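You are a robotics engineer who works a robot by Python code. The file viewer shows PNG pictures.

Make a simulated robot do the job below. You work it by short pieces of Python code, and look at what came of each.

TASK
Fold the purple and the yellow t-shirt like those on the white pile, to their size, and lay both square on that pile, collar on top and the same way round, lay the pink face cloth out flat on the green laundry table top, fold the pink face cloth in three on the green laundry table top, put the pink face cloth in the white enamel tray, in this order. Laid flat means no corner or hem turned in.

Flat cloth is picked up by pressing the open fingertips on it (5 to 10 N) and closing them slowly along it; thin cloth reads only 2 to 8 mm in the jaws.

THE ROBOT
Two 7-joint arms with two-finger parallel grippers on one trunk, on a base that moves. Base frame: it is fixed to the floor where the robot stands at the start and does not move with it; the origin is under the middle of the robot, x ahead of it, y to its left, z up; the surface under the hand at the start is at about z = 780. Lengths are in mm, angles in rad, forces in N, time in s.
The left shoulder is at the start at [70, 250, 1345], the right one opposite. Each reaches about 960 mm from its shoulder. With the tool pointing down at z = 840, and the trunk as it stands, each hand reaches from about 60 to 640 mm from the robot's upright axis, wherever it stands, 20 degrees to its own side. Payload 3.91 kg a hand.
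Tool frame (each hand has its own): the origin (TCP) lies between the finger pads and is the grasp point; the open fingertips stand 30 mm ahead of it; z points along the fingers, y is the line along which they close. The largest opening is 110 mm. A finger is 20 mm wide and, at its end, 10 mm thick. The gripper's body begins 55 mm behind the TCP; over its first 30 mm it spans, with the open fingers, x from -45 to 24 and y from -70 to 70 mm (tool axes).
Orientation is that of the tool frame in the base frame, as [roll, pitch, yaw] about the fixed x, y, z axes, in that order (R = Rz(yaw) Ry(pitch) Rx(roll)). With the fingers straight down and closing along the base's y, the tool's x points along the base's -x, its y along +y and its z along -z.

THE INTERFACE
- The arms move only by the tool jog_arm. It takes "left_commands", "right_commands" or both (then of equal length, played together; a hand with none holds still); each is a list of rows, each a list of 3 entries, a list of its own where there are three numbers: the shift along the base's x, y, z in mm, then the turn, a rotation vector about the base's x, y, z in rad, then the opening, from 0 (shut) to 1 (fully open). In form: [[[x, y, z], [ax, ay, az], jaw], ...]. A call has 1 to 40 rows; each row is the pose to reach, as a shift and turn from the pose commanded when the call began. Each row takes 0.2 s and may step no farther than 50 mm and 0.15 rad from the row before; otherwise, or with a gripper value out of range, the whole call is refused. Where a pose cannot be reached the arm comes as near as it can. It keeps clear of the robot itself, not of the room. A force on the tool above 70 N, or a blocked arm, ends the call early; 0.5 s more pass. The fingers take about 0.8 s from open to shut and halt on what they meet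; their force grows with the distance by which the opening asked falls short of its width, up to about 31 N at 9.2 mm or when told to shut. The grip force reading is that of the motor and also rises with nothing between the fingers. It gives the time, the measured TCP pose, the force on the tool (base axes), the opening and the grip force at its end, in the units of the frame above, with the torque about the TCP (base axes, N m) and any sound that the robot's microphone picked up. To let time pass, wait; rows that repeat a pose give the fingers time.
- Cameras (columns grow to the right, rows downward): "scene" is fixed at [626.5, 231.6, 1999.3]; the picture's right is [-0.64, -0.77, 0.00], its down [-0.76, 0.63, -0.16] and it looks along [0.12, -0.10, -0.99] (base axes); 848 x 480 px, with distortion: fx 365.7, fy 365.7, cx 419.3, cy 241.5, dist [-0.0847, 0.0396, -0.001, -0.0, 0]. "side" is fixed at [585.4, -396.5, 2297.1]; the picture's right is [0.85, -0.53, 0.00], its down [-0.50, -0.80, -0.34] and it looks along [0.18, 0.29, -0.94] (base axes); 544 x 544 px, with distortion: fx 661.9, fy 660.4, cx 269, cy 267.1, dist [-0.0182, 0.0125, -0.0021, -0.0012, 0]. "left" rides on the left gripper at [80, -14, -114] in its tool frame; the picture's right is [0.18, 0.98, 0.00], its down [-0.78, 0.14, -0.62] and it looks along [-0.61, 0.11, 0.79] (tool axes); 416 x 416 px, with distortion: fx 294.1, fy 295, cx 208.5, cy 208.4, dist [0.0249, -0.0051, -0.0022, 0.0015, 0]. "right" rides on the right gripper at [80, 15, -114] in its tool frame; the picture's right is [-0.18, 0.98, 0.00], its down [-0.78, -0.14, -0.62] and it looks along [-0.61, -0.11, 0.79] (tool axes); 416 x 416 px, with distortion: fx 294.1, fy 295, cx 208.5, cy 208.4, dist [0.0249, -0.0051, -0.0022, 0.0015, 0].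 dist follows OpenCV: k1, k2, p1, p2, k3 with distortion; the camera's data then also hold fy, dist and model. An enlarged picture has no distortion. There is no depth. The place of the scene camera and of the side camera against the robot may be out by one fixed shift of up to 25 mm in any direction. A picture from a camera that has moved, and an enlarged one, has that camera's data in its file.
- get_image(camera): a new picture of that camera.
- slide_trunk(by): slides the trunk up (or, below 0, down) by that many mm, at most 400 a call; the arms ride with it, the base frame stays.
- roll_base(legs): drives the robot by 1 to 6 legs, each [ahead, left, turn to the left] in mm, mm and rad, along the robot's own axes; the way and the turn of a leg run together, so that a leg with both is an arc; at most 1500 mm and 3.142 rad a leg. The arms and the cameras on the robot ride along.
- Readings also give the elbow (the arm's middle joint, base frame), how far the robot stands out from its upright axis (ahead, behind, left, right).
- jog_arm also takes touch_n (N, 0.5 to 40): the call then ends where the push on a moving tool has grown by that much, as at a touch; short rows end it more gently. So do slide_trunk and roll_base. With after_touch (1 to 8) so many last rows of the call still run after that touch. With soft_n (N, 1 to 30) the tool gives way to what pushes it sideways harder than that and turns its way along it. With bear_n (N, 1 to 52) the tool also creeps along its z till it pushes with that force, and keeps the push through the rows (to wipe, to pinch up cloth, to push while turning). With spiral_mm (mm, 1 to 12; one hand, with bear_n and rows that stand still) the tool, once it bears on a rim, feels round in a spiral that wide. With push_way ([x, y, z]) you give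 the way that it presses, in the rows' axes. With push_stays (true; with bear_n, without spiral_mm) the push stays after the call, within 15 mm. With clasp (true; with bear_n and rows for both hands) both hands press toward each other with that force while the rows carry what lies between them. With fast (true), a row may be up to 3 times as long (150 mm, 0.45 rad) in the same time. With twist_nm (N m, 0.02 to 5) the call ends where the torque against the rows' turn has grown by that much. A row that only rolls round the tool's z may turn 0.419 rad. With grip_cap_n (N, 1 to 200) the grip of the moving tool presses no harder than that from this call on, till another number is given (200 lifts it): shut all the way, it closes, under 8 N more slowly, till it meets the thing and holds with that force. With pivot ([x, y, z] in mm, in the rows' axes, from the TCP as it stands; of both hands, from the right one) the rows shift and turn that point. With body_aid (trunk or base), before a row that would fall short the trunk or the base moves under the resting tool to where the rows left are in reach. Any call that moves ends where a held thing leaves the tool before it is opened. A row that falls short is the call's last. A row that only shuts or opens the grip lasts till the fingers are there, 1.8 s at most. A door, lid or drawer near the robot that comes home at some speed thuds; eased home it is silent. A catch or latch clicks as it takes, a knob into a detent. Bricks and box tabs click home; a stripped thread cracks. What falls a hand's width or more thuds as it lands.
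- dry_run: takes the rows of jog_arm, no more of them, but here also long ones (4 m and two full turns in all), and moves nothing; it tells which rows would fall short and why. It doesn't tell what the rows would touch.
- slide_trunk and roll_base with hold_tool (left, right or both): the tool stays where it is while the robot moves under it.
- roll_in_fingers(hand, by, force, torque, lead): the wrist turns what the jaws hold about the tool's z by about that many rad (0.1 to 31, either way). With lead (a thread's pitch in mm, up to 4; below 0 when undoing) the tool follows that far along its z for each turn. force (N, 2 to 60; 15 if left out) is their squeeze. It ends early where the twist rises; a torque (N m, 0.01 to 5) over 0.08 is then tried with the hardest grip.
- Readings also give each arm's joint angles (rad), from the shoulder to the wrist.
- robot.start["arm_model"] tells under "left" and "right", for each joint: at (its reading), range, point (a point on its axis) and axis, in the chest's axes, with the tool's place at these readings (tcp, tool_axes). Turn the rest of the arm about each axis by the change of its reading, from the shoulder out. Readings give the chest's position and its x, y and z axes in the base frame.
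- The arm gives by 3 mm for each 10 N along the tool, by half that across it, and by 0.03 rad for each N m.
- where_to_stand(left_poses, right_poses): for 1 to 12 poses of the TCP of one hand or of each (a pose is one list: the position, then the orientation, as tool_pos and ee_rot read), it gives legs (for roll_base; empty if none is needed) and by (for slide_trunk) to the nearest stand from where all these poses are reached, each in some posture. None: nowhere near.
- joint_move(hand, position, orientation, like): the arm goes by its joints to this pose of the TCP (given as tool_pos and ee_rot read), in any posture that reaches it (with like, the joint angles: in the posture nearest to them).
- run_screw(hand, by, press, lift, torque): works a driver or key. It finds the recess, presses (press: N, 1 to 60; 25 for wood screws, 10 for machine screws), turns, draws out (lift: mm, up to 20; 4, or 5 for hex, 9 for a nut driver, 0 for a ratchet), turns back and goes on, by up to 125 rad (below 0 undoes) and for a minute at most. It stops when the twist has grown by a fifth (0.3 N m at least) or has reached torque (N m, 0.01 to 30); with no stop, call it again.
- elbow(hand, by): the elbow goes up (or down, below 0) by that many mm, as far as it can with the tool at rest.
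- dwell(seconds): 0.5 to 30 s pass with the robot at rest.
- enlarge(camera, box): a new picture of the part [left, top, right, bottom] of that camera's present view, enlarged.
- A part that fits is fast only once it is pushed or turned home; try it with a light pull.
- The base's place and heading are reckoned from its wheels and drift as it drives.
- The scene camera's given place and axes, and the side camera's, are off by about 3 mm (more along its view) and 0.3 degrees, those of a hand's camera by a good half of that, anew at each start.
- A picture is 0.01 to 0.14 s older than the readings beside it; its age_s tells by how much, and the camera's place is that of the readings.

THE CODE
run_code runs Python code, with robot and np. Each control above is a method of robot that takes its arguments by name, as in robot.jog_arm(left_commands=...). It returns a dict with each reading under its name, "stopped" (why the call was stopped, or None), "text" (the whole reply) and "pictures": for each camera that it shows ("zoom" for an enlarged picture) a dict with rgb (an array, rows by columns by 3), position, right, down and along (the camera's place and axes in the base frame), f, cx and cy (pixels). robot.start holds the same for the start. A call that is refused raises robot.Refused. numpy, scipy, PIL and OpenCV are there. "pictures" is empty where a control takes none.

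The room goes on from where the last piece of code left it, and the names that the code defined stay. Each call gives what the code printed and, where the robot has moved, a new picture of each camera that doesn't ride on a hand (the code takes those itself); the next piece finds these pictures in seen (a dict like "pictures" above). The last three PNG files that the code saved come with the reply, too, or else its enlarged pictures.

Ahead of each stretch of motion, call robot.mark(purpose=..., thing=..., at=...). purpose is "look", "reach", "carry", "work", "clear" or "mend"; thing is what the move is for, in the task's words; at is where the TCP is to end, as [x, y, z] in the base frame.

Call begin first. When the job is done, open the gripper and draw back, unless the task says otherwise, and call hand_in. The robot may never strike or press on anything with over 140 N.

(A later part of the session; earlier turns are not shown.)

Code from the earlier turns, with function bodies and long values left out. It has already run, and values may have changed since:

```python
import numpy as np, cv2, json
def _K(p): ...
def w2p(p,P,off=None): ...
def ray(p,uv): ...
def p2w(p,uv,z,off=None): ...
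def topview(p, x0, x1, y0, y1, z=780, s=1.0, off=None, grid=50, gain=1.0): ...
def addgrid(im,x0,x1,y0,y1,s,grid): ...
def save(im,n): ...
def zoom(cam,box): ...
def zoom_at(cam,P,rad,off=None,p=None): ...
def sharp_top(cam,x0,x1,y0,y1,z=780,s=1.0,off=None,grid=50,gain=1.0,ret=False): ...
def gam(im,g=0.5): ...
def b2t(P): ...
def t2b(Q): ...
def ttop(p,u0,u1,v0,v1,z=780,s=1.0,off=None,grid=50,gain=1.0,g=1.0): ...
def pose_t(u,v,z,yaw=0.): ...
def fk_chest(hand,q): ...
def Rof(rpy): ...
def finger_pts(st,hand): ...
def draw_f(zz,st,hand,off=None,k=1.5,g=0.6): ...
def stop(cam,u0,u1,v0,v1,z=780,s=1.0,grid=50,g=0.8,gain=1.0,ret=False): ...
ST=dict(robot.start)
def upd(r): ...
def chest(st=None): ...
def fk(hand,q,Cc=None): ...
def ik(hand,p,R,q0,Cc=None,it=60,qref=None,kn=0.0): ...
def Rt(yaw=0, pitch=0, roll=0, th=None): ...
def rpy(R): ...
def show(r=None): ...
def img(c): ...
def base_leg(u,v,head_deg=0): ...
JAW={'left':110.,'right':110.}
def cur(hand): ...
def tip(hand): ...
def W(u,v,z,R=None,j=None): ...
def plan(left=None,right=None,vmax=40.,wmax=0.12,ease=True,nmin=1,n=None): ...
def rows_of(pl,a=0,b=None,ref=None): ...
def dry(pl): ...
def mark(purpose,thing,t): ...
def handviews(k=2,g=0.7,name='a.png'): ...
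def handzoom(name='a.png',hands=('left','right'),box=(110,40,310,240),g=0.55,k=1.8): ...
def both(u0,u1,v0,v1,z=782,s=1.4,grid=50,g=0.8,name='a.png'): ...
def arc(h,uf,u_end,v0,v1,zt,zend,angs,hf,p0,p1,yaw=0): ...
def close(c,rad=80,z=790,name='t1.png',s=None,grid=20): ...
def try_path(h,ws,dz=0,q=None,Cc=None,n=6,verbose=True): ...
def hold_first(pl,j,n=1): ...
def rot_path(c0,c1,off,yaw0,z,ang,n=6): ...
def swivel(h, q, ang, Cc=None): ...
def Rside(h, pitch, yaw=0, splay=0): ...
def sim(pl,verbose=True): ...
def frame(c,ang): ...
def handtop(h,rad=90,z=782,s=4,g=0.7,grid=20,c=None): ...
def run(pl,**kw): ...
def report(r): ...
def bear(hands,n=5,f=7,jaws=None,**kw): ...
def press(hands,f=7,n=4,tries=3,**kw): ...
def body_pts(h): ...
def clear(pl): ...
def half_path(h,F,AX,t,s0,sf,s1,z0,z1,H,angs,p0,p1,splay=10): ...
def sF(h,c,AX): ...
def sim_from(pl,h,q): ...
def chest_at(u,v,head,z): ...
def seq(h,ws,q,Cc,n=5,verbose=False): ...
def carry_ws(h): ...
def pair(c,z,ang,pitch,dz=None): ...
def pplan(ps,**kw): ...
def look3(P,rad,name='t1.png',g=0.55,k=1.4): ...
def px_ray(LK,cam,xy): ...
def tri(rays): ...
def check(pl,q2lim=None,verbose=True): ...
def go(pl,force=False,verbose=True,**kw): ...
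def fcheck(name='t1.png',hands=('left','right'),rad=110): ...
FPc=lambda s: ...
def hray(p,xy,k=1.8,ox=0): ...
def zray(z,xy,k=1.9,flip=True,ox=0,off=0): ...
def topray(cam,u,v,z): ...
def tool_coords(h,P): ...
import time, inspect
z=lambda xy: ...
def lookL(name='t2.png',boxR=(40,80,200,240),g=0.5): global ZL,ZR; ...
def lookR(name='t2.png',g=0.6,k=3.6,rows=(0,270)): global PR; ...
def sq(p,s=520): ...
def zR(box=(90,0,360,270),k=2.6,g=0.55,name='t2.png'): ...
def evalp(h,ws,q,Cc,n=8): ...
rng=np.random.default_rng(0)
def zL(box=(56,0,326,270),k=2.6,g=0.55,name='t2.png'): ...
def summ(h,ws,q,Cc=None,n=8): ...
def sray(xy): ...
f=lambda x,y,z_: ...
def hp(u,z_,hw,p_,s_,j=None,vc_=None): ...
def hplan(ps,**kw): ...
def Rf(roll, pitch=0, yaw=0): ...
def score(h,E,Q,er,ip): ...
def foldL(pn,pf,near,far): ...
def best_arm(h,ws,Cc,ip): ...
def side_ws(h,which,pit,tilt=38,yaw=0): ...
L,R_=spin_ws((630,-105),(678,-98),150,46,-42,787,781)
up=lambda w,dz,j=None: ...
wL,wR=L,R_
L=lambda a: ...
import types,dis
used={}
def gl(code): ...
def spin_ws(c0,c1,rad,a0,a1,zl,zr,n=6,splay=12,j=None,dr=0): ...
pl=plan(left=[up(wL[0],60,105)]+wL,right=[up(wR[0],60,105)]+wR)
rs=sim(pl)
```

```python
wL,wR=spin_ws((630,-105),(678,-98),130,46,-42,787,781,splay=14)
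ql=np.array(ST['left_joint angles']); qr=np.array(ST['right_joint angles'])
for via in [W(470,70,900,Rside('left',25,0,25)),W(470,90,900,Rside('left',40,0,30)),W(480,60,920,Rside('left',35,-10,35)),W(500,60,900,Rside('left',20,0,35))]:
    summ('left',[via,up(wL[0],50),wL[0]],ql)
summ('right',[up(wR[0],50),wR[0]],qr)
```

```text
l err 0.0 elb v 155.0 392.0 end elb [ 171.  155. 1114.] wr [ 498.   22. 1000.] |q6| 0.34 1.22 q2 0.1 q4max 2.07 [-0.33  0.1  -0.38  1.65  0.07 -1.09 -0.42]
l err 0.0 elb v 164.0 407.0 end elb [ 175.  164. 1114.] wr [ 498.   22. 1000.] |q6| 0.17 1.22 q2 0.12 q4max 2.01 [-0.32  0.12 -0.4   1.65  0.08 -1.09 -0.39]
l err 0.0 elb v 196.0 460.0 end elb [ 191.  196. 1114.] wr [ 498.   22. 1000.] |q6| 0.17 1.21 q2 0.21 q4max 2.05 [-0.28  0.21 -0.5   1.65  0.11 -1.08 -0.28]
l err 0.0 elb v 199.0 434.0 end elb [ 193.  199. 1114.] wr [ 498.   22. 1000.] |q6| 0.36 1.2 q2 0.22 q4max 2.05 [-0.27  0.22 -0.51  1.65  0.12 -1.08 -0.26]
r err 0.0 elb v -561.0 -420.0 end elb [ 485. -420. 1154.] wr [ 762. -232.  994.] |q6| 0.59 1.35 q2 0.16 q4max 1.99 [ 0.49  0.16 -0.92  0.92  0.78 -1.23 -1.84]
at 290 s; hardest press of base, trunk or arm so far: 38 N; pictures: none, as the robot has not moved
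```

```python
def search_via(h,ws,q,lo,hi,Rfun,T=12,Cc=None,cost=None):
    Cc=Cc or chest(); out=[]; t0=time.time(); lo=np.array(lo,float); hi=np.array(hi,float)
    while time.time()-t0<T:
        x=rng.uniform(lo,hi); E,Q,er=evalp(h,[W(*x[:3],Rfun(*x[3:]))]+ws,q,Cc,6)
        c=5*er+max(0,E[:,3,1].max()-250)+max(0,-515-E[:,3,1].min())+400*max(0,0.06-Q[-1,1])+400*max(0,-0.05-Q[:,1].min())+200*max(0,np.abs(Q[:,5]).max()-1.7)+100*max(0,0.25-np.abs(Q[:,5]).min())
        c+=(cost(x) if cost else 0)
        out.append((c,x,E[:,3,1].min(),E[:,3,1].max(),Q[-1]))
    out.sort(key=lambda a:a[0])
    for a in out[:4]: print(round(a[0],1),a[1].round().tolist(),round(a[2]),round(a[3]),a[4].round(2))
    return out[0][1]
xl=search_via('left',[up(wL[0],50),wL[0]],ql,[430,0,860,10,-10,5],[500,60,920,42,40,25],lambda a,b,c:Rside('left',a,b,c),cost=lambda x:0.02*np.linalg.norm(x[:3]-[465,15,875]))
xr=search_via('right',[up(wR[0],50),wR[0]],qr,[480,-280,860,10,-10,0],[640,-200,920,42,40,20],lambda a,b,c:Rside('right',a,b,c),cost=lambda x:0.02*np.linalg.norm(x[:3]-[560,-240,875]))
```

```text
20.4 [492.0, 19.0, 863.0, 11.0, 21.0, 24.0] 122 250 [-0.36  0.01 -0.28  1.65  0.04 -1.09 -0.53]
32.1 [477.0, 43.0, 893.0, 11.0, 22.0, 23.0] 120 259 [-0.36  0.   -0.27  1.65  0.04 -1.09 -0.54]
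33.6 [484.0, 33.0, 874.0, 10.0, 21.0, 20.0] 109 233 [-0.37 -0.02 -0.25  1.65  0.03 -1.1  -0.57]
35.5 [477.0, 51.0, 892.0, 12.0, 26.0, 21.0] 107 234 [-0.37 -0.03 -0.24  1.65  0.02 -1.1  -0.58]
0.2 [563.0, -239.0, 872.0, 35.0, -5.0, 10.0] -498 -412 [ 0.46  0.13 -0.84  0.92  0.71 -1.26 -1.87]
0.2 [561.0, -243.0, 870.0, 26.0, 2.0, 4.0] -486 -399 [ 0.42  0.1  -0.73  0.92  0.62 -1.29 -1.92]
0.3 [570.0, -245.0, 872.0, 35.0, 1.0, 5.0] -493 -407 [ 0.45  0.12 -0.8   0.92  0.68 -1.27 -1.89]
0.3 [554.0, -229.0, 879.0, 37.0, -2.0, 12.0] -511 -416 [ 0.48  0.15 -0.88  0.92  0.75 -1.24 -1.86]
at 290 s; hardest press of base, trunk or arm so far: 38 N; pictures: none, as the robot has not moved
```

```python
pl=plan(left=[W(492,19,868,Rside('left',11,21,24),70),up(wL[0],45,90),up(wL[0],9,90)],right=[W(563,-239,872,Rside('right',35,-5,10),70),up(wR[0],45,90),up(wR[0],9,90)])
mark('reach','yellow t-shirt',[630,-105,815])
r=go(pl)
if r:
    press(['left','right'],f=4); show()
    pl=plan(left=[W(*w[0][:2],tip('left')[2],w[1]) for w in wL[1:]],right=[W(*w[0][:2],tip('right')[2],w[1]) for w in wR[1:]],vmax=14,wmax=0.075)
    print(check(pl,-0.05))
    both(400,900,-360,140,784,1.55,50,0.8,'t1.png')
```

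```text
sim left n 20 err [0.02 0.  ] elbow v 119.0 244.0 z 1118.0 wrist u< 494.0 v 22.0 87.0 q2min 0.0 q4min 1.69 |q6| 0.31 1.2 qend [-0.38  0.   -0.27  1.69  0.03 -1.11 -0.54]
 sim right n 20 err [0.01 0.  ] elbow v -488.0 -415.0 z 1114.0 wrist u< 758.0 v -315.0 -232.0 q2min 0.14 q4min 0.98 |q6| 0.37 1.39 qend [ 0.43  0.14 -0.8   0.98  0.67 -1.3  -1.86]
  arms min axis distance 296.0
  body left zmin 873.0 u< 602.0 v -81.0 162.0 []
  body right zmin 867.0 u< 825.0 v -402.0 -129.0 []
 dry: every row is in reach
L tip [537.3 -14.5 795.7] z [ 0.17 -0.17 -0.97] y [ 0.7   0.72 -0.  ] w 89.7 F [-0.1 -0.1  0.3] g 0.1 elb [ 155.  112. 1120.] q [-0.39 -0.02 -0.25  1.7   0.02 -1.12 -0.57]
R tip [ 725.1 -195.4  790.3] z [-0.17  0.17 -0.97] y [-0.69 -0.72 -0.  ] w 89.9 F [-0.   0.4 -0.2] g 0.0 elb [ 469. -417. 1141.] q [ 0.42  0.14 -0.79  1.    0.66 -1.3  -1.86]
t 295.6 base [ 221. -123.] 0.3 chest z 1497.1 stopped None
L tip [537.3 -14.4 786.8] z [ 0.17 -0.17 -0.97] y [ 0.7   0.72 -0.  ] w 89.7 F [0.4 0.1 3.7] g 0.0 elb [ 158.  112. 1119.] q [-0.38 -0.01 -0.25  1.66  0.03 -1.09 -0.57]
R tip [ 724.7 -195.3  784.1] z [-0.18  0.16 -0.97] y [-0.69 -0.72  0.  ] w 89.9 F [ 0.3 -0.4  4.7] g 0.3 elb [ 471. -412. 1141.] q [ 0.43  0.13 -0.8   0.97  0.66 -1.29 -1.87]
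t 299.0 base [ 221. -123.] 0.3 chest z 1497.1 stopped None
 sim left n 26 err [0. 0.] elbow v 117.0 203.0 z 1103.0 wrist u< 797.0 v 26.0 85.0 q2min -0.0 q4min 0.85 |q6| 1.1 1.3 qend [ 0.47  0.12 -0.64  0.85  0.63 -1.29 -1.98]
 sim right n 26 err [0.03 0.  ] elbow v -448.0 -388.0 z 1100.0 wrist u< 758.0 v -282.0 -235.0 q2min 0.05 q4min 0.98 |q6| 1.12 1.29 qend [-0.2   0.05 -0.42  1.54  0.07 -1.12 -0.43]
  arms min axis distance 311.0
  body left zmin 863.0 u< 862.0 v -78.0 165.0 []
  body right zmin 861.0 u< 825.0 v -362.0 -131.0 []
True
at 299 s; hardest press of base, trunk or arm so far: 38 N; pictures: scene, side, t1.png
```

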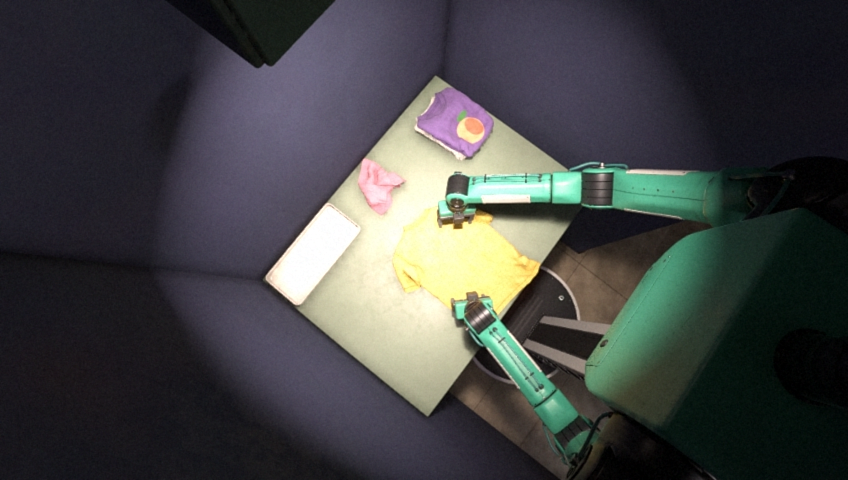

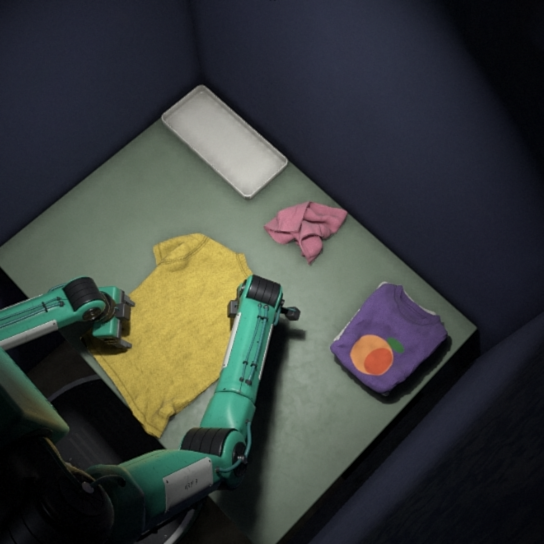

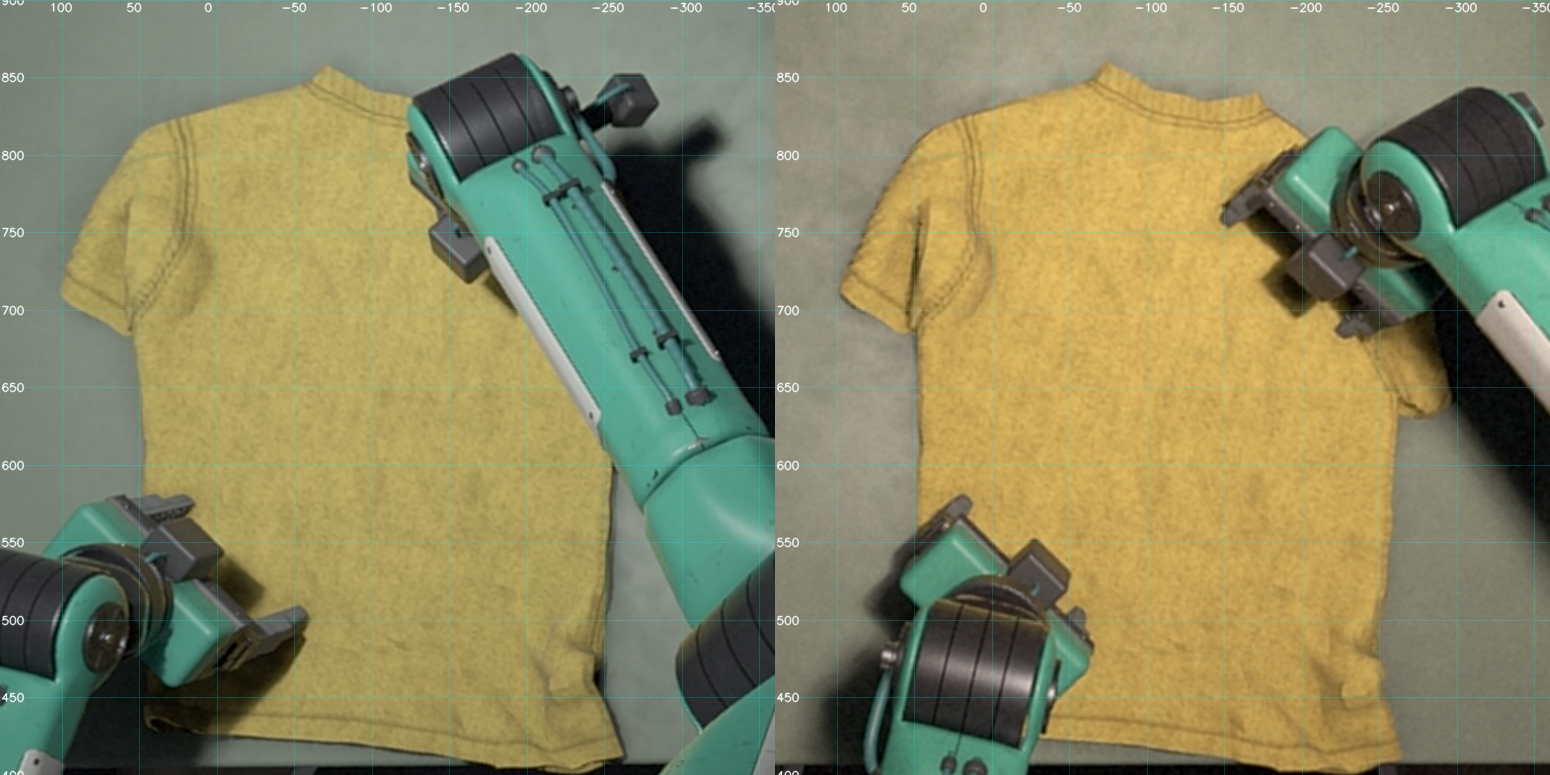

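```python
mark('work','yellow t-shirt',[678,-98,815])
r=go(pl,verbose=False,bear_n=4,push_way=[0,0,-1])
both(420,920,-380,200,784,1.35,50,0.8,'t1.png'); handviews(1.9,0.7,'t2.png')
```

```text
dry: every row is in reach
L tip [765.4  -1.2 788.2] z [-0.17 -0.18 -0.97] y [ 0.74 -0.67 -0.  ] w 89.7 F [-0.7  0.9  3.8] g 0.0 elb [ 484.  165. 1151.] q [ 0.48  0.13 -0.66  0.86  0.65 -1.3  -1.97]
R tip [ 591.7 -195.   783.1] z [ 0.17  0.18 -0.97] y [-0.74  0.67 -0.  ] w 89.7 F [ 1.2 -0.3  4. ] g 0.1 elb [ 234. -393. 1101.] q [-0.19  0.06 -0.44  1.54  0.07 -1.11 -0.41]
t 304.6 base [ 221. -123.] 0.3 chest z 1497.1 stopped None
at 305 s; hardest press of base, trunk or arm so far: 38 N; pictures: scene, side, t1.png, t2.png
```

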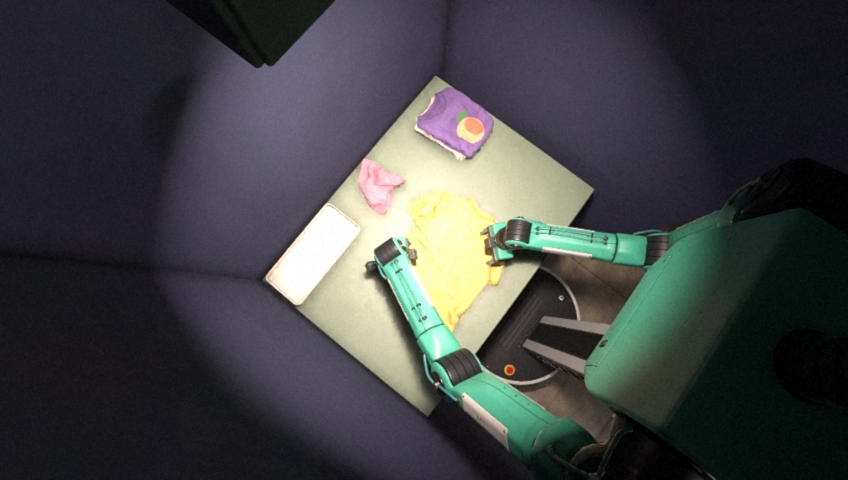

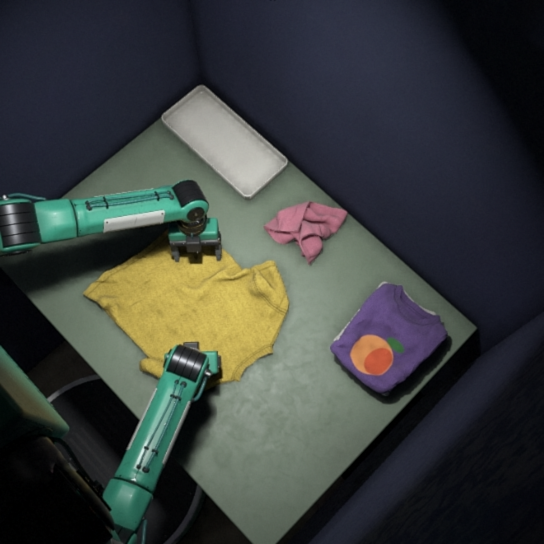

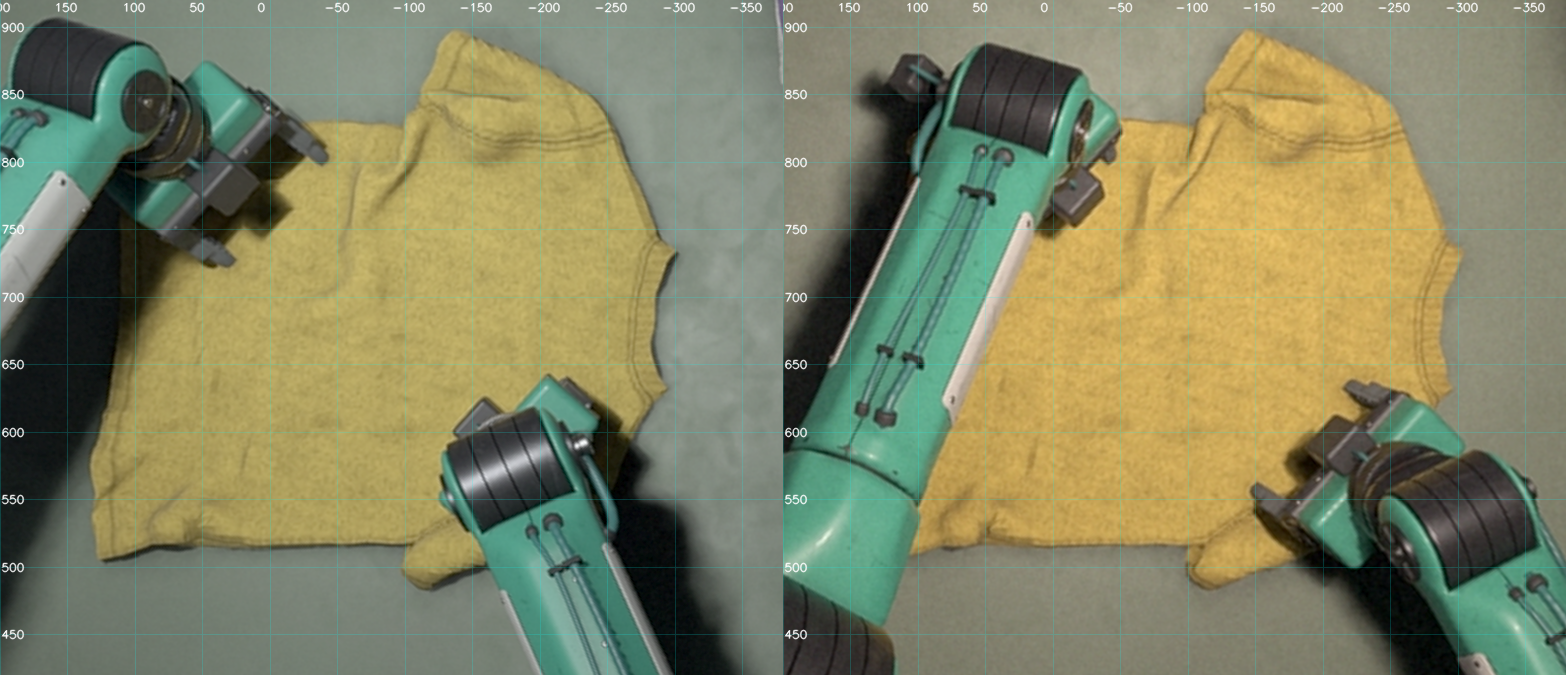

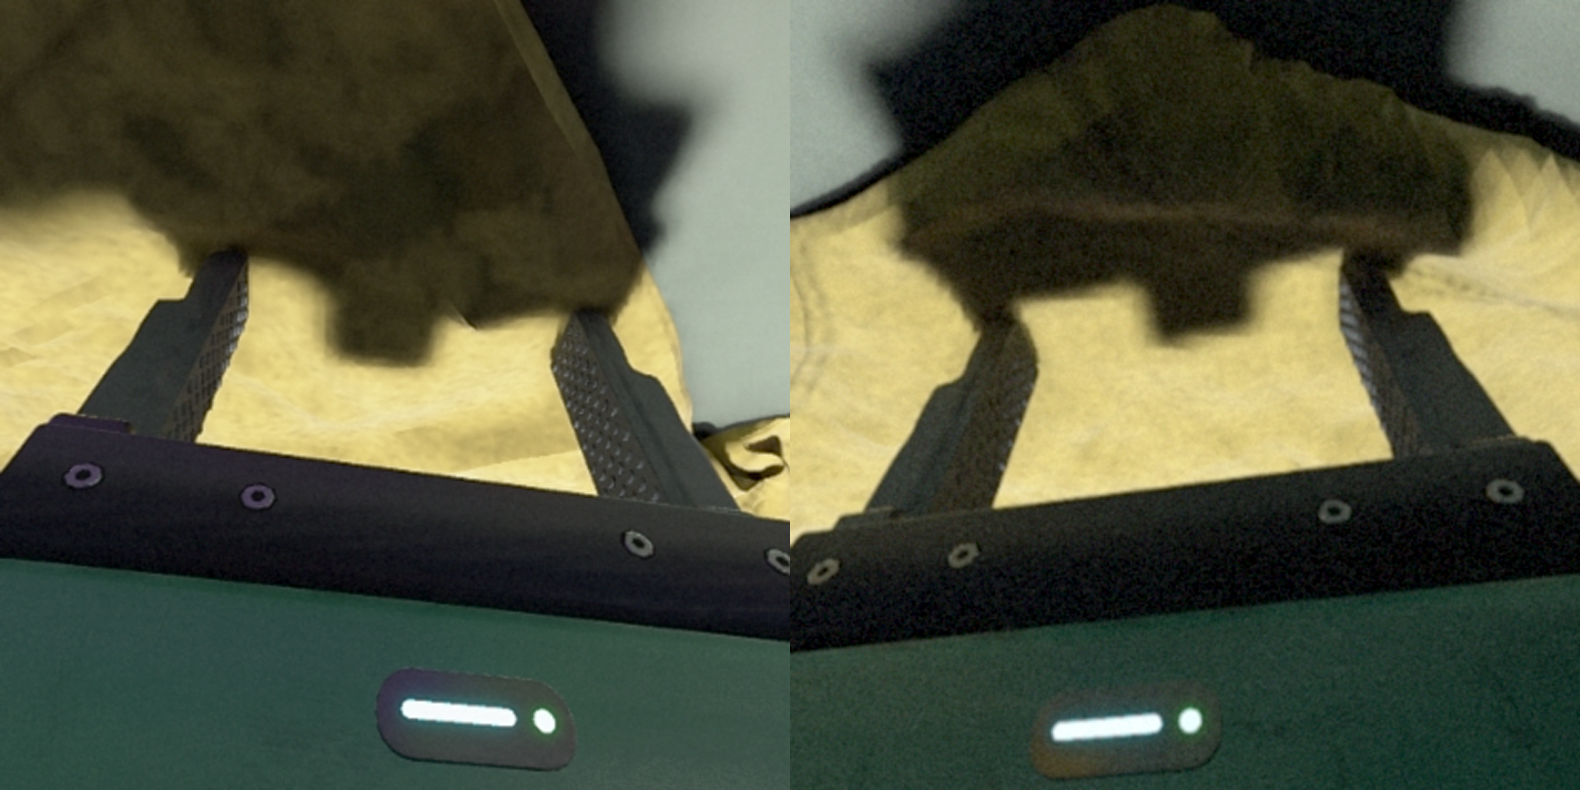

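```python
ql=np.array(ST['left_joint angles']); qr=np.array(ST['right_joint angles'])
def fold_ws(h,u0,v,um,zm,u1,tilt,sp=8,p0=0):
    sg=np.sign(tilt)
    return [W(u0,v,830,Rside(h,p0,0,sp)),W(u0,v,786,Rside(h,p0,0,sp)),W(um,v,zm,Rside(h,10*sg,0,sp)),W(u1,v,813,Rside(h,tilt,0,sp)),W(u1-35*sg,v,840,Rside(h,tilt,0,sp))]
for (bu,bv,tz) in [(221,-123,1497),(221,-123,1430),(270,-105,1497),(300,-105,1497),(260,-105,1450)]:
    Cc=chest_at(bu,bv,0,tz); print(bu,bv,tz)
    for h,q,ws in (('left',ql,fold_ws('left',806,85,750,825,730,42)+fold_ws('left',528,95,585,825,604,-42)),('right',qr,fold_ws('right',846,-222,762,850,715,42)+fold_ws('right',526,-203,595,830,625,-42))):
        E,Q,er=evalp(h,ws,q,Cc,4); print('  ',h[0],'err',round(er,1),'elb v',E[:,3,1].min().round(),E[:,3,1].max().round(),'q2 at pinches',Q[[7,27],1].round(2),'min',Q[:,1].min().round(2),'q4 min',Q[:,3].min().round(2),'q6',np.abs(Q[:,5]).min().round(2),np.abs(Q[:,5]).max().round(2))
```

```text
221 -123 1497
   l err 0.0 elb v 183.0 295.0 q2 at pinches [0.18 0.41] min 0.16 q4 min 0.88 q6 0.52 1.91
   r err 0.0 elb v -471.0 -352.0 q2 at pinches [-0.02  0.25] min -0.02 q4 min 0.54 q6 0.61 1.84
221 -123 1430
   l err 4.8 elb v 190.0 309.0 q2 at pinches [0.24 0.46] min 0.18 q4 min 0.99 q6 0.69 1.99
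   r err 3.4 elb v -485.0 -380.0 q2 at pinches [0.07 0.27] min 0.05 q4 min 0.9 q6 0.79 1.99
270 -105 1497
   l err 0.0 elb v 205.0 311.0 q2 at pinches [0.21 0.41] min 0.17 q4 min 0.98 q6 0.52 1.93
   r err 0.0 elb v -473.0 -373.0 q2 at pinches [0.09 0.3 ] min 0.08 q4 min 0.87 q6 0.59 1.89
300 -105 1497
   l err 0.0 elb v 208.0 316.0 q2 at pinches [0.24 0.42] min 0.18 q4 min 1.01 q6 0.5 1.94
   r err 0.0 elb v -477.0 -382.0 q2 at pinches [0.13 0.32] min 0.1 q4 min 1.01 q6 0.58 1.91
260 -105 1450
   l err 2.7 elb v 208.0 320.0 q2 at pinches [0.24 0.44] min 0.18 q4 min 1.01 q6 0.64 1.99
   r err 3.0 elb v -481.0 -381.0 q2 at pinches [0.13 0.32] min 0.1 q4 min 1.03 q6 0.72 1.99
at 305 s; hardest press of base, trunk or arm so far: 38 N; pictures: none, as the robot has not moved
```

```python
tl=tip('left'); tr=tip('right')
pl=plan(left=[W(*(tl+[0,0,25])),W(795,55,838,Rside('left',0,-15,10),45),W(806,85,812,Rside('left',0,0,8),27)],
        right=[W(*(tr+[0,0,25])),W(760,-215,850,Rside('right',0,-15,10),45),W(843,-222,816,Rside('right',0,0,8),27)],vmax=36)
mark('reach','yellow t-shirt',[825,-70,816])
r=go(pl)
both(420,920,-380,200,784,1.35,50,0.8,'t1.png')
save(np.hstack([handtop('left',80,785,4.8,0.6,20),handtop('right',80,788,4.8,0.6,20)]),'t2.png')
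```

```text
sim left n 11 err [0. 0.] elbow v 172.0 204.0 z 1145.0 wrist u< 803.0 v 38.0 116.0 q2min 0.14 q4min 0.92 |q6| 1.28 1.39 qend [ 0.41  0.21 -0.46  1.    0.51 -1.28 -1.35]
 sim right n 11 err [0.03 0.  ] elbow v -413.0 -376.0 z 1099.0 wrist u< 839.0 v -253.0 -235.0 q2min 0.03 q4min 0.77 |q6| 1.14 1.37 qend [ 0.55  0.03 -0.56  0.77  0.46 -1.21 -1.24]
  arms min axis distance 298.0
  body left zmin 878.0 u< 876.0 v -65.0 202.0 []
  body right zmin 873.0 u< 913.0 v -339.0 -131.0 []
 dry: every row is in reach
L tip [805.4  85.1 810.8] z [ 0.   -0.14 -0.99] y [1. 0. 0.] w 26.7 F [-0.1  0.2  0.1] g 0.0 elb [ 458.  202. 1143.] q [ 0.4   0.21 -0.47  1.01  0.51 -1.27 -1.34]
R tip [ 842.2 -221.6  813.9] z [-0.    0.14 -0.99] y [-1.  0.  0.] w 25.8 F [0.3 0.3 0. ] g 0.1 elb [ 516. -377. 1165.] q [ 0.55  0.04 -0.56  0.78  0.46 -1.21 -1.22]
t 307.4 base [ 221. -123.] 0.3 chest z 1497.0 stopped None
at 307 s; hardest press of base, trunk or arm so far: 38 N; pictures: scene, side, t1.png, t2.png
```

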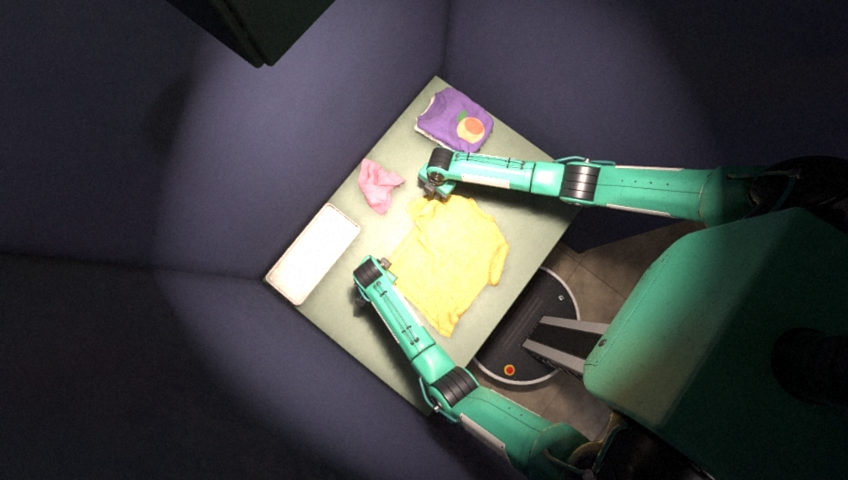

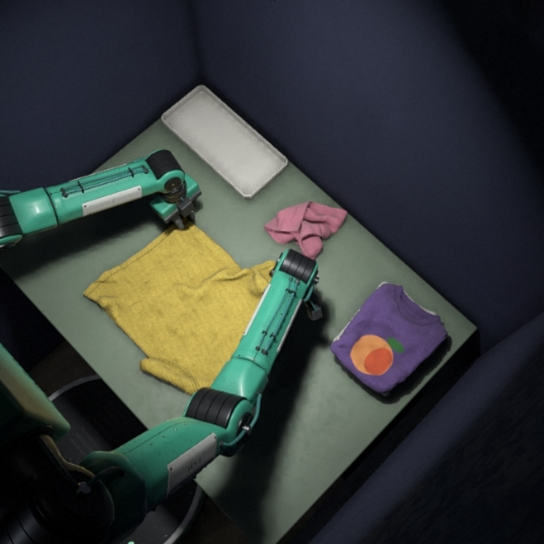

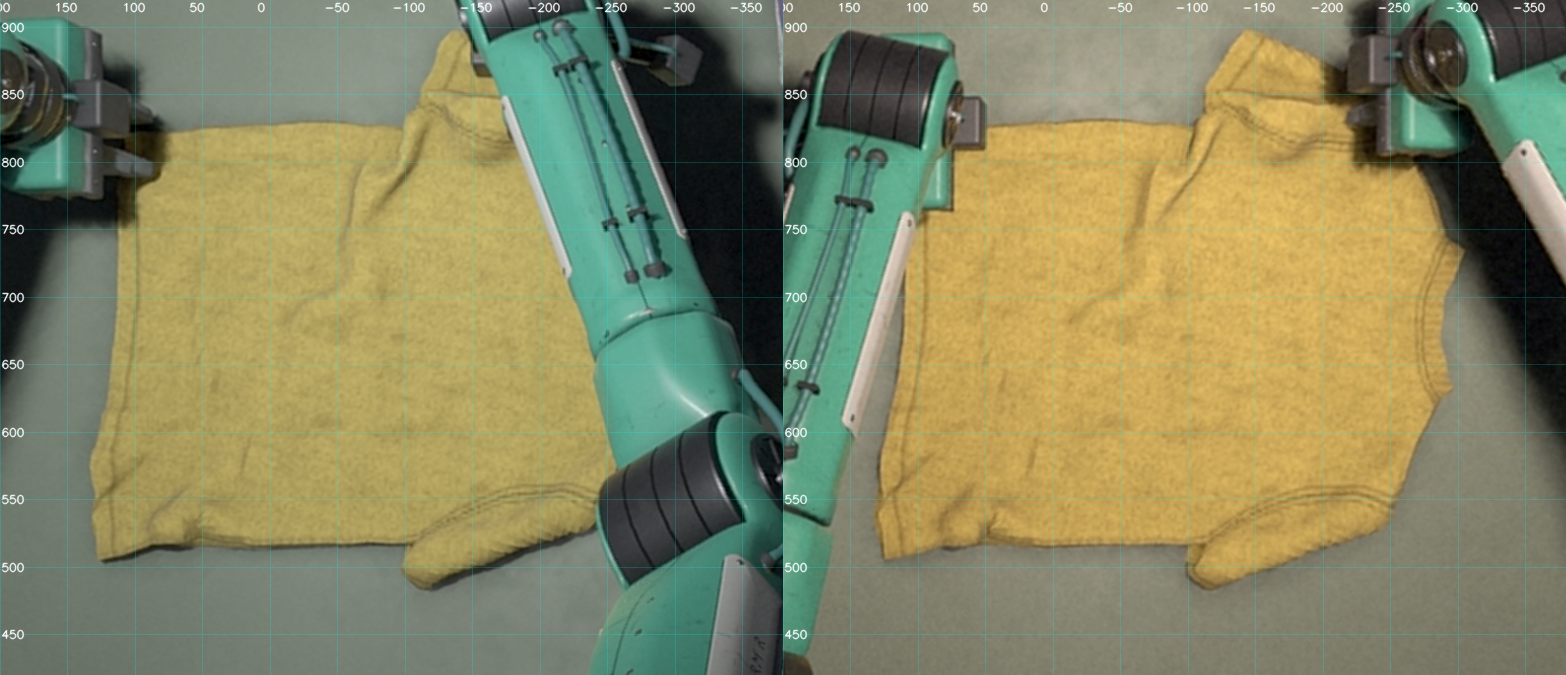

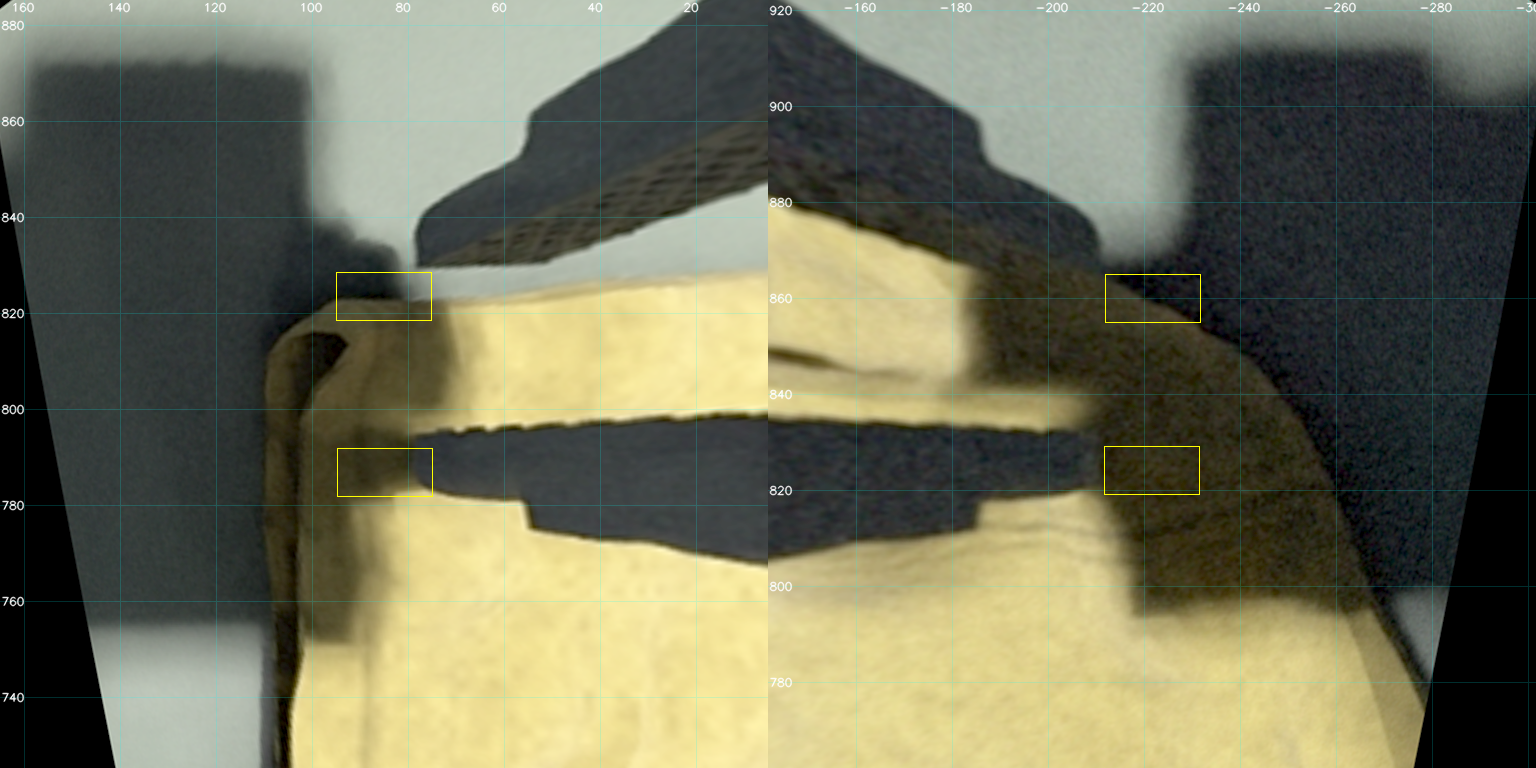

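```python
def pinch(shift,f=7,js=(18,10,3,0,0)):
    # shift: {hand:(du,dv)} travel of the hand's middle while the jaws close
    rows={}
    for h,d in shift.items():
        j0=JAW[h]; jj=js[h] if isinstance(js,dict) else js
        rows[h+'_commands']=[[L(t2b([d[0],d[1],0.])*min(1,(j0-j)/max(1,j0-4))),[0,0,0],float(j/110.)] for j in jj]; JAW[h]=jj[-1]
    r=upd(robot.jog_arm(**rows,bear_n=f,push_way=[0,0,-1])); report(r); return r
pl=plan(left=[W(806,85,795)],right=[W(843,-222,792)],vmax=12)
r=go(pl,verbose=False)
press(['left','right'],f=7); show()
pinch({'left':(-11,0),'right':(-11,0)}); show()
if min(ST['left_width'],ST['right_width'])>1.5:
    mark('work','yellow t-shirt',[712,-70,836])
    RL=lambda p_:Rside('left',p_,0,8); RR=lambda p_:Rside('right',p_,0,8)
    pl=plan(left=[W(786,86,808,RL(0)),W(762,86,827,RL(14)),W(740,86,815,RL(41))],right=[W(818,-222,818,RR(0)),W(772,-222,846,RR(14)),W(724,-222,812,RR(41))],vmax=16,wmax=0.1)
    r=go(pl)
both(460,900,-340,180,788,1.5,50,0.8,'t1.png'); handviews(1.9,0.6,'t2.png')
```

```text
dry: every row is in reach
L tip [806.3  85.3 794.9] z [ 0.01 -0.14 -0.99] y [1.   0.   0.01] w 26.7 F [-0.2 -0.3  0.2] g 0.0 elb [ 463.  196. 1145.] q [ 0.42  0.2  -0.48  0.94  0.51 -1.23 -1.36]
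R tip [ 843.7 -221.7  792.9] z [-0.    0.14 -0.99] y [-1.  0.  0.] w 25.8 F [0.2 0.5 0.3] g 0.1 elb [ 525. -365. 1172.] q [ 0.58  0.01 -0.56  0.66  0.47 -1.13 -1.26]
t 308.6 base [ 221. -123.] 0.3 chest z 1497.0 stopped None
L tip [806.4  85.1 786.9] z [ 0.   -0.14 -0.99] y [1. 0. 0.] w 26.7 F [ 0.1 -0.1  7.5] g 0.1 elb [ 469.  190. 1147.] q [ 0.43  0.18 -0.48  0.89  0.51 -1.2  -1.38]
R tip [ 844. -222.  781.] z [-0.01  0.14 -0.99] y [-1.    0.    0.01] w 26.0 F [-1.9  0.3  7.8] g 1.4 elb [ 536. -355. 1180.] q [ 0.61 -0.02 -0.56  0.55  0.48 -1.08 -1.29]
t 311.1 base [ 221. -123.] 0.3 chest z 1497.3 stopped None
L tip [796.5  84.2 786.8] z [ 0.01 -0.14 -0.99] y [ 1.   -0.    0.01] w 2.3 F [ 1.2 -0.1  6.7] g 30.8 elb [ 457.  196. 1142.] q [ 0.4   0.2  -0.48  0.94  0.51 -1.21 -1.36]
R tip [ 834.2 -222.3  781.1] z [ 0.    0.13 -0.99] y [-1.  0. -0.] w 2.3 F [0.7 1.1 6.5] g 31.2 elb [ 519. -365. 1168.] q [ 0.56  0.   -0.57  0.65  0.46 -1.1  -1.26]
t 312.5 base [ 221. -123.] 0.3 chest z 1497.3 stopped None
 sim left n 14 err [0.01 0.  ] elbow v 197.0 246.0 z 1112.0 wrist u< 791.0 v 115.0 117.0 q2min 0.2 q4min 0.96 |q6| 0.55 1.28 qend [-0.1   0.29 -0.4   1.46  0.05 -0.55 -1.14]
 sim right n 14 err [0.02 0.  ] elbow v -454.0 -368.0 z 1103.0 wrist u< 829.0 v -253.0 -252.0 q2min 0.01 q4min 0.69 |q6| 0.63 1.26 qend [-0.06  0.19 -0.59  1.44 -0.28 -0.63 -0.79]
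  arms min axis distance 338.0
  body left zmin 830.0 u< 865.0 v 52.0 203.0 []
  body right zmin 827.0 u< 903.0 v -339.0 -189.0 []
 dry: every row is in reach
L tip [738.3  87.  811.7] z [ 0.65 -0.14 -0.75] y [0.76 0.01 0.66] w 2.3 F [-0.3 -0.1  0.2] g 31.2 elb [ 268.  231. 1112.] q [-0.1   0.29 -0.4   1.45  0.05 -0.54 -1.13]
R tip [ 721.5 -221.6  809.2] z [ 0.65  0.15 -0.75] y [-0.76 -0.   -0.65] w 2.3 F [0.4 0.4 0.6] g 31.1 elb [ 285. -442. 1103.] q [-0.06  0.2  -0.59  1.43 -0.28 -0.62 -0.79]
t 315.9 base [ 221. -123.] 0.3 chest z 1497.0 stopped None
at 316 s; hardest press of base, trunk or arm so far: 38 N; pictures: scene, side, t1.png, t2.png
```

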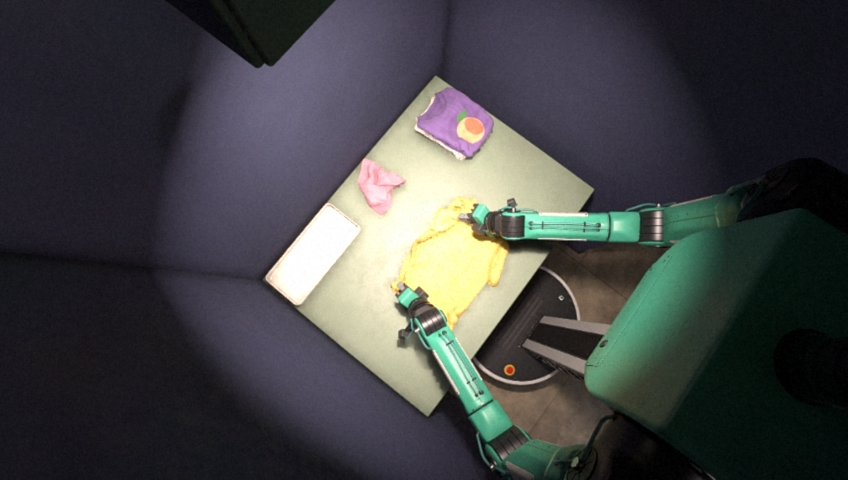

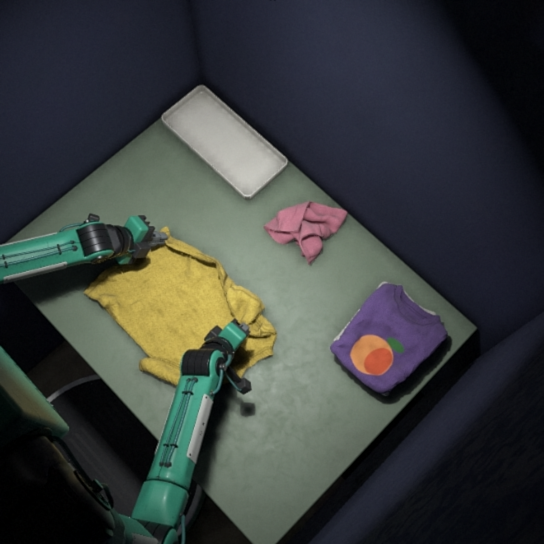

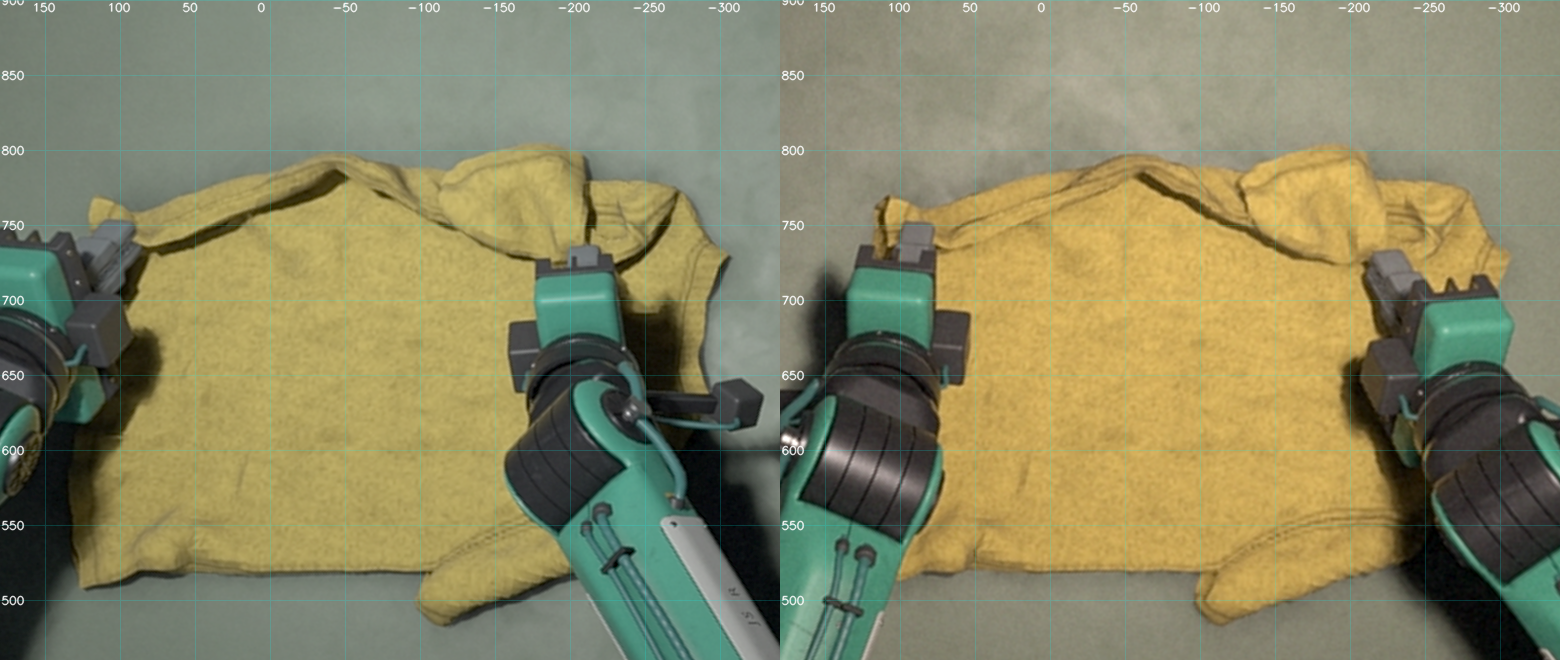

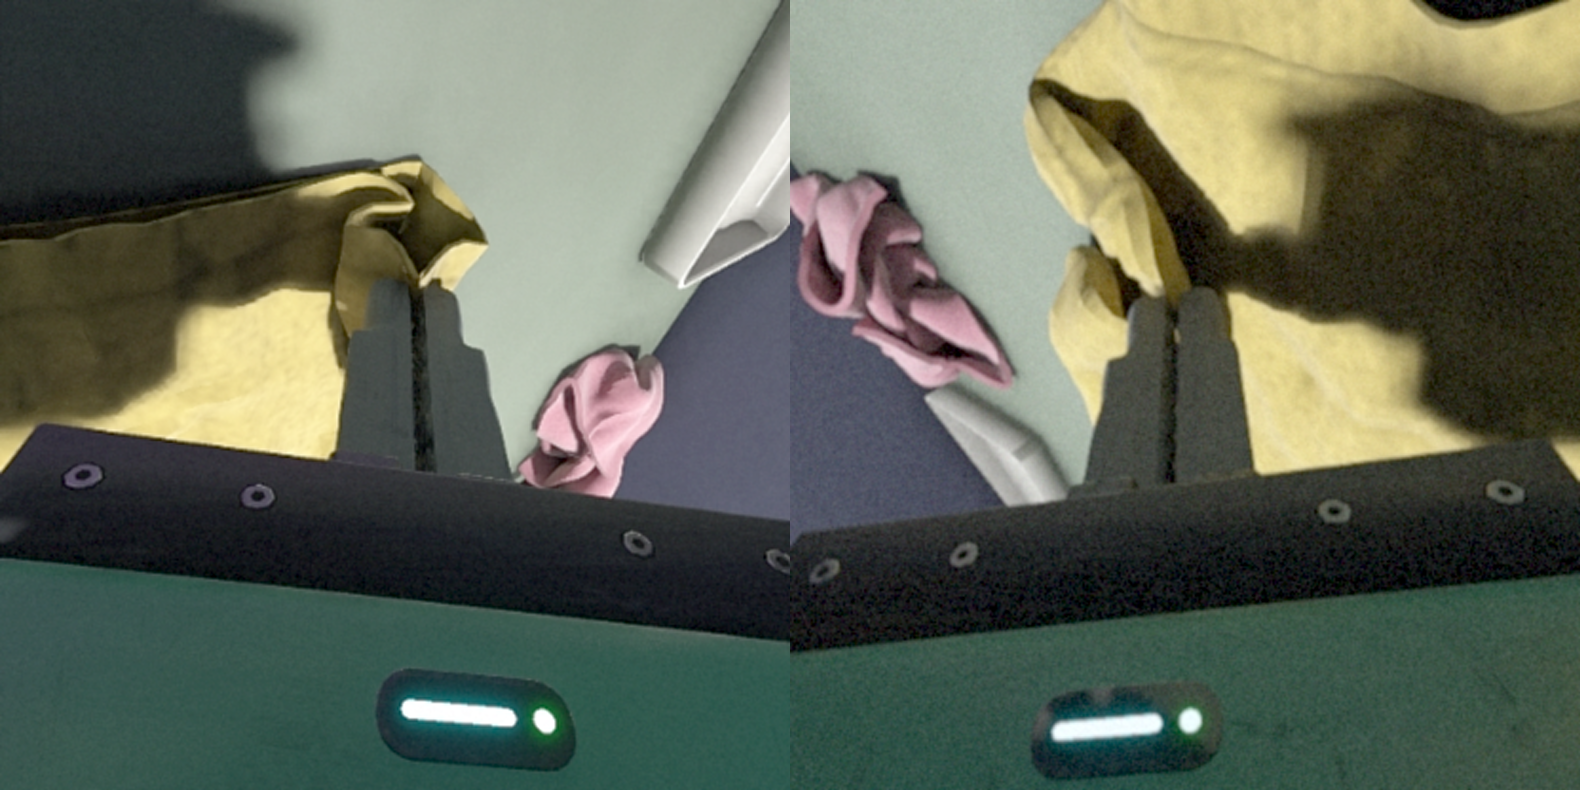

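```python
import time
both(440,880,-340,200,785,1.5,50,0.8,'t1.png')
handviews(1.8,0.7,'t2.png')
```

```text
at 316 s; hardest press of base, trunk or arm so far: 38 N; pictures: t1.png, t2.png
```

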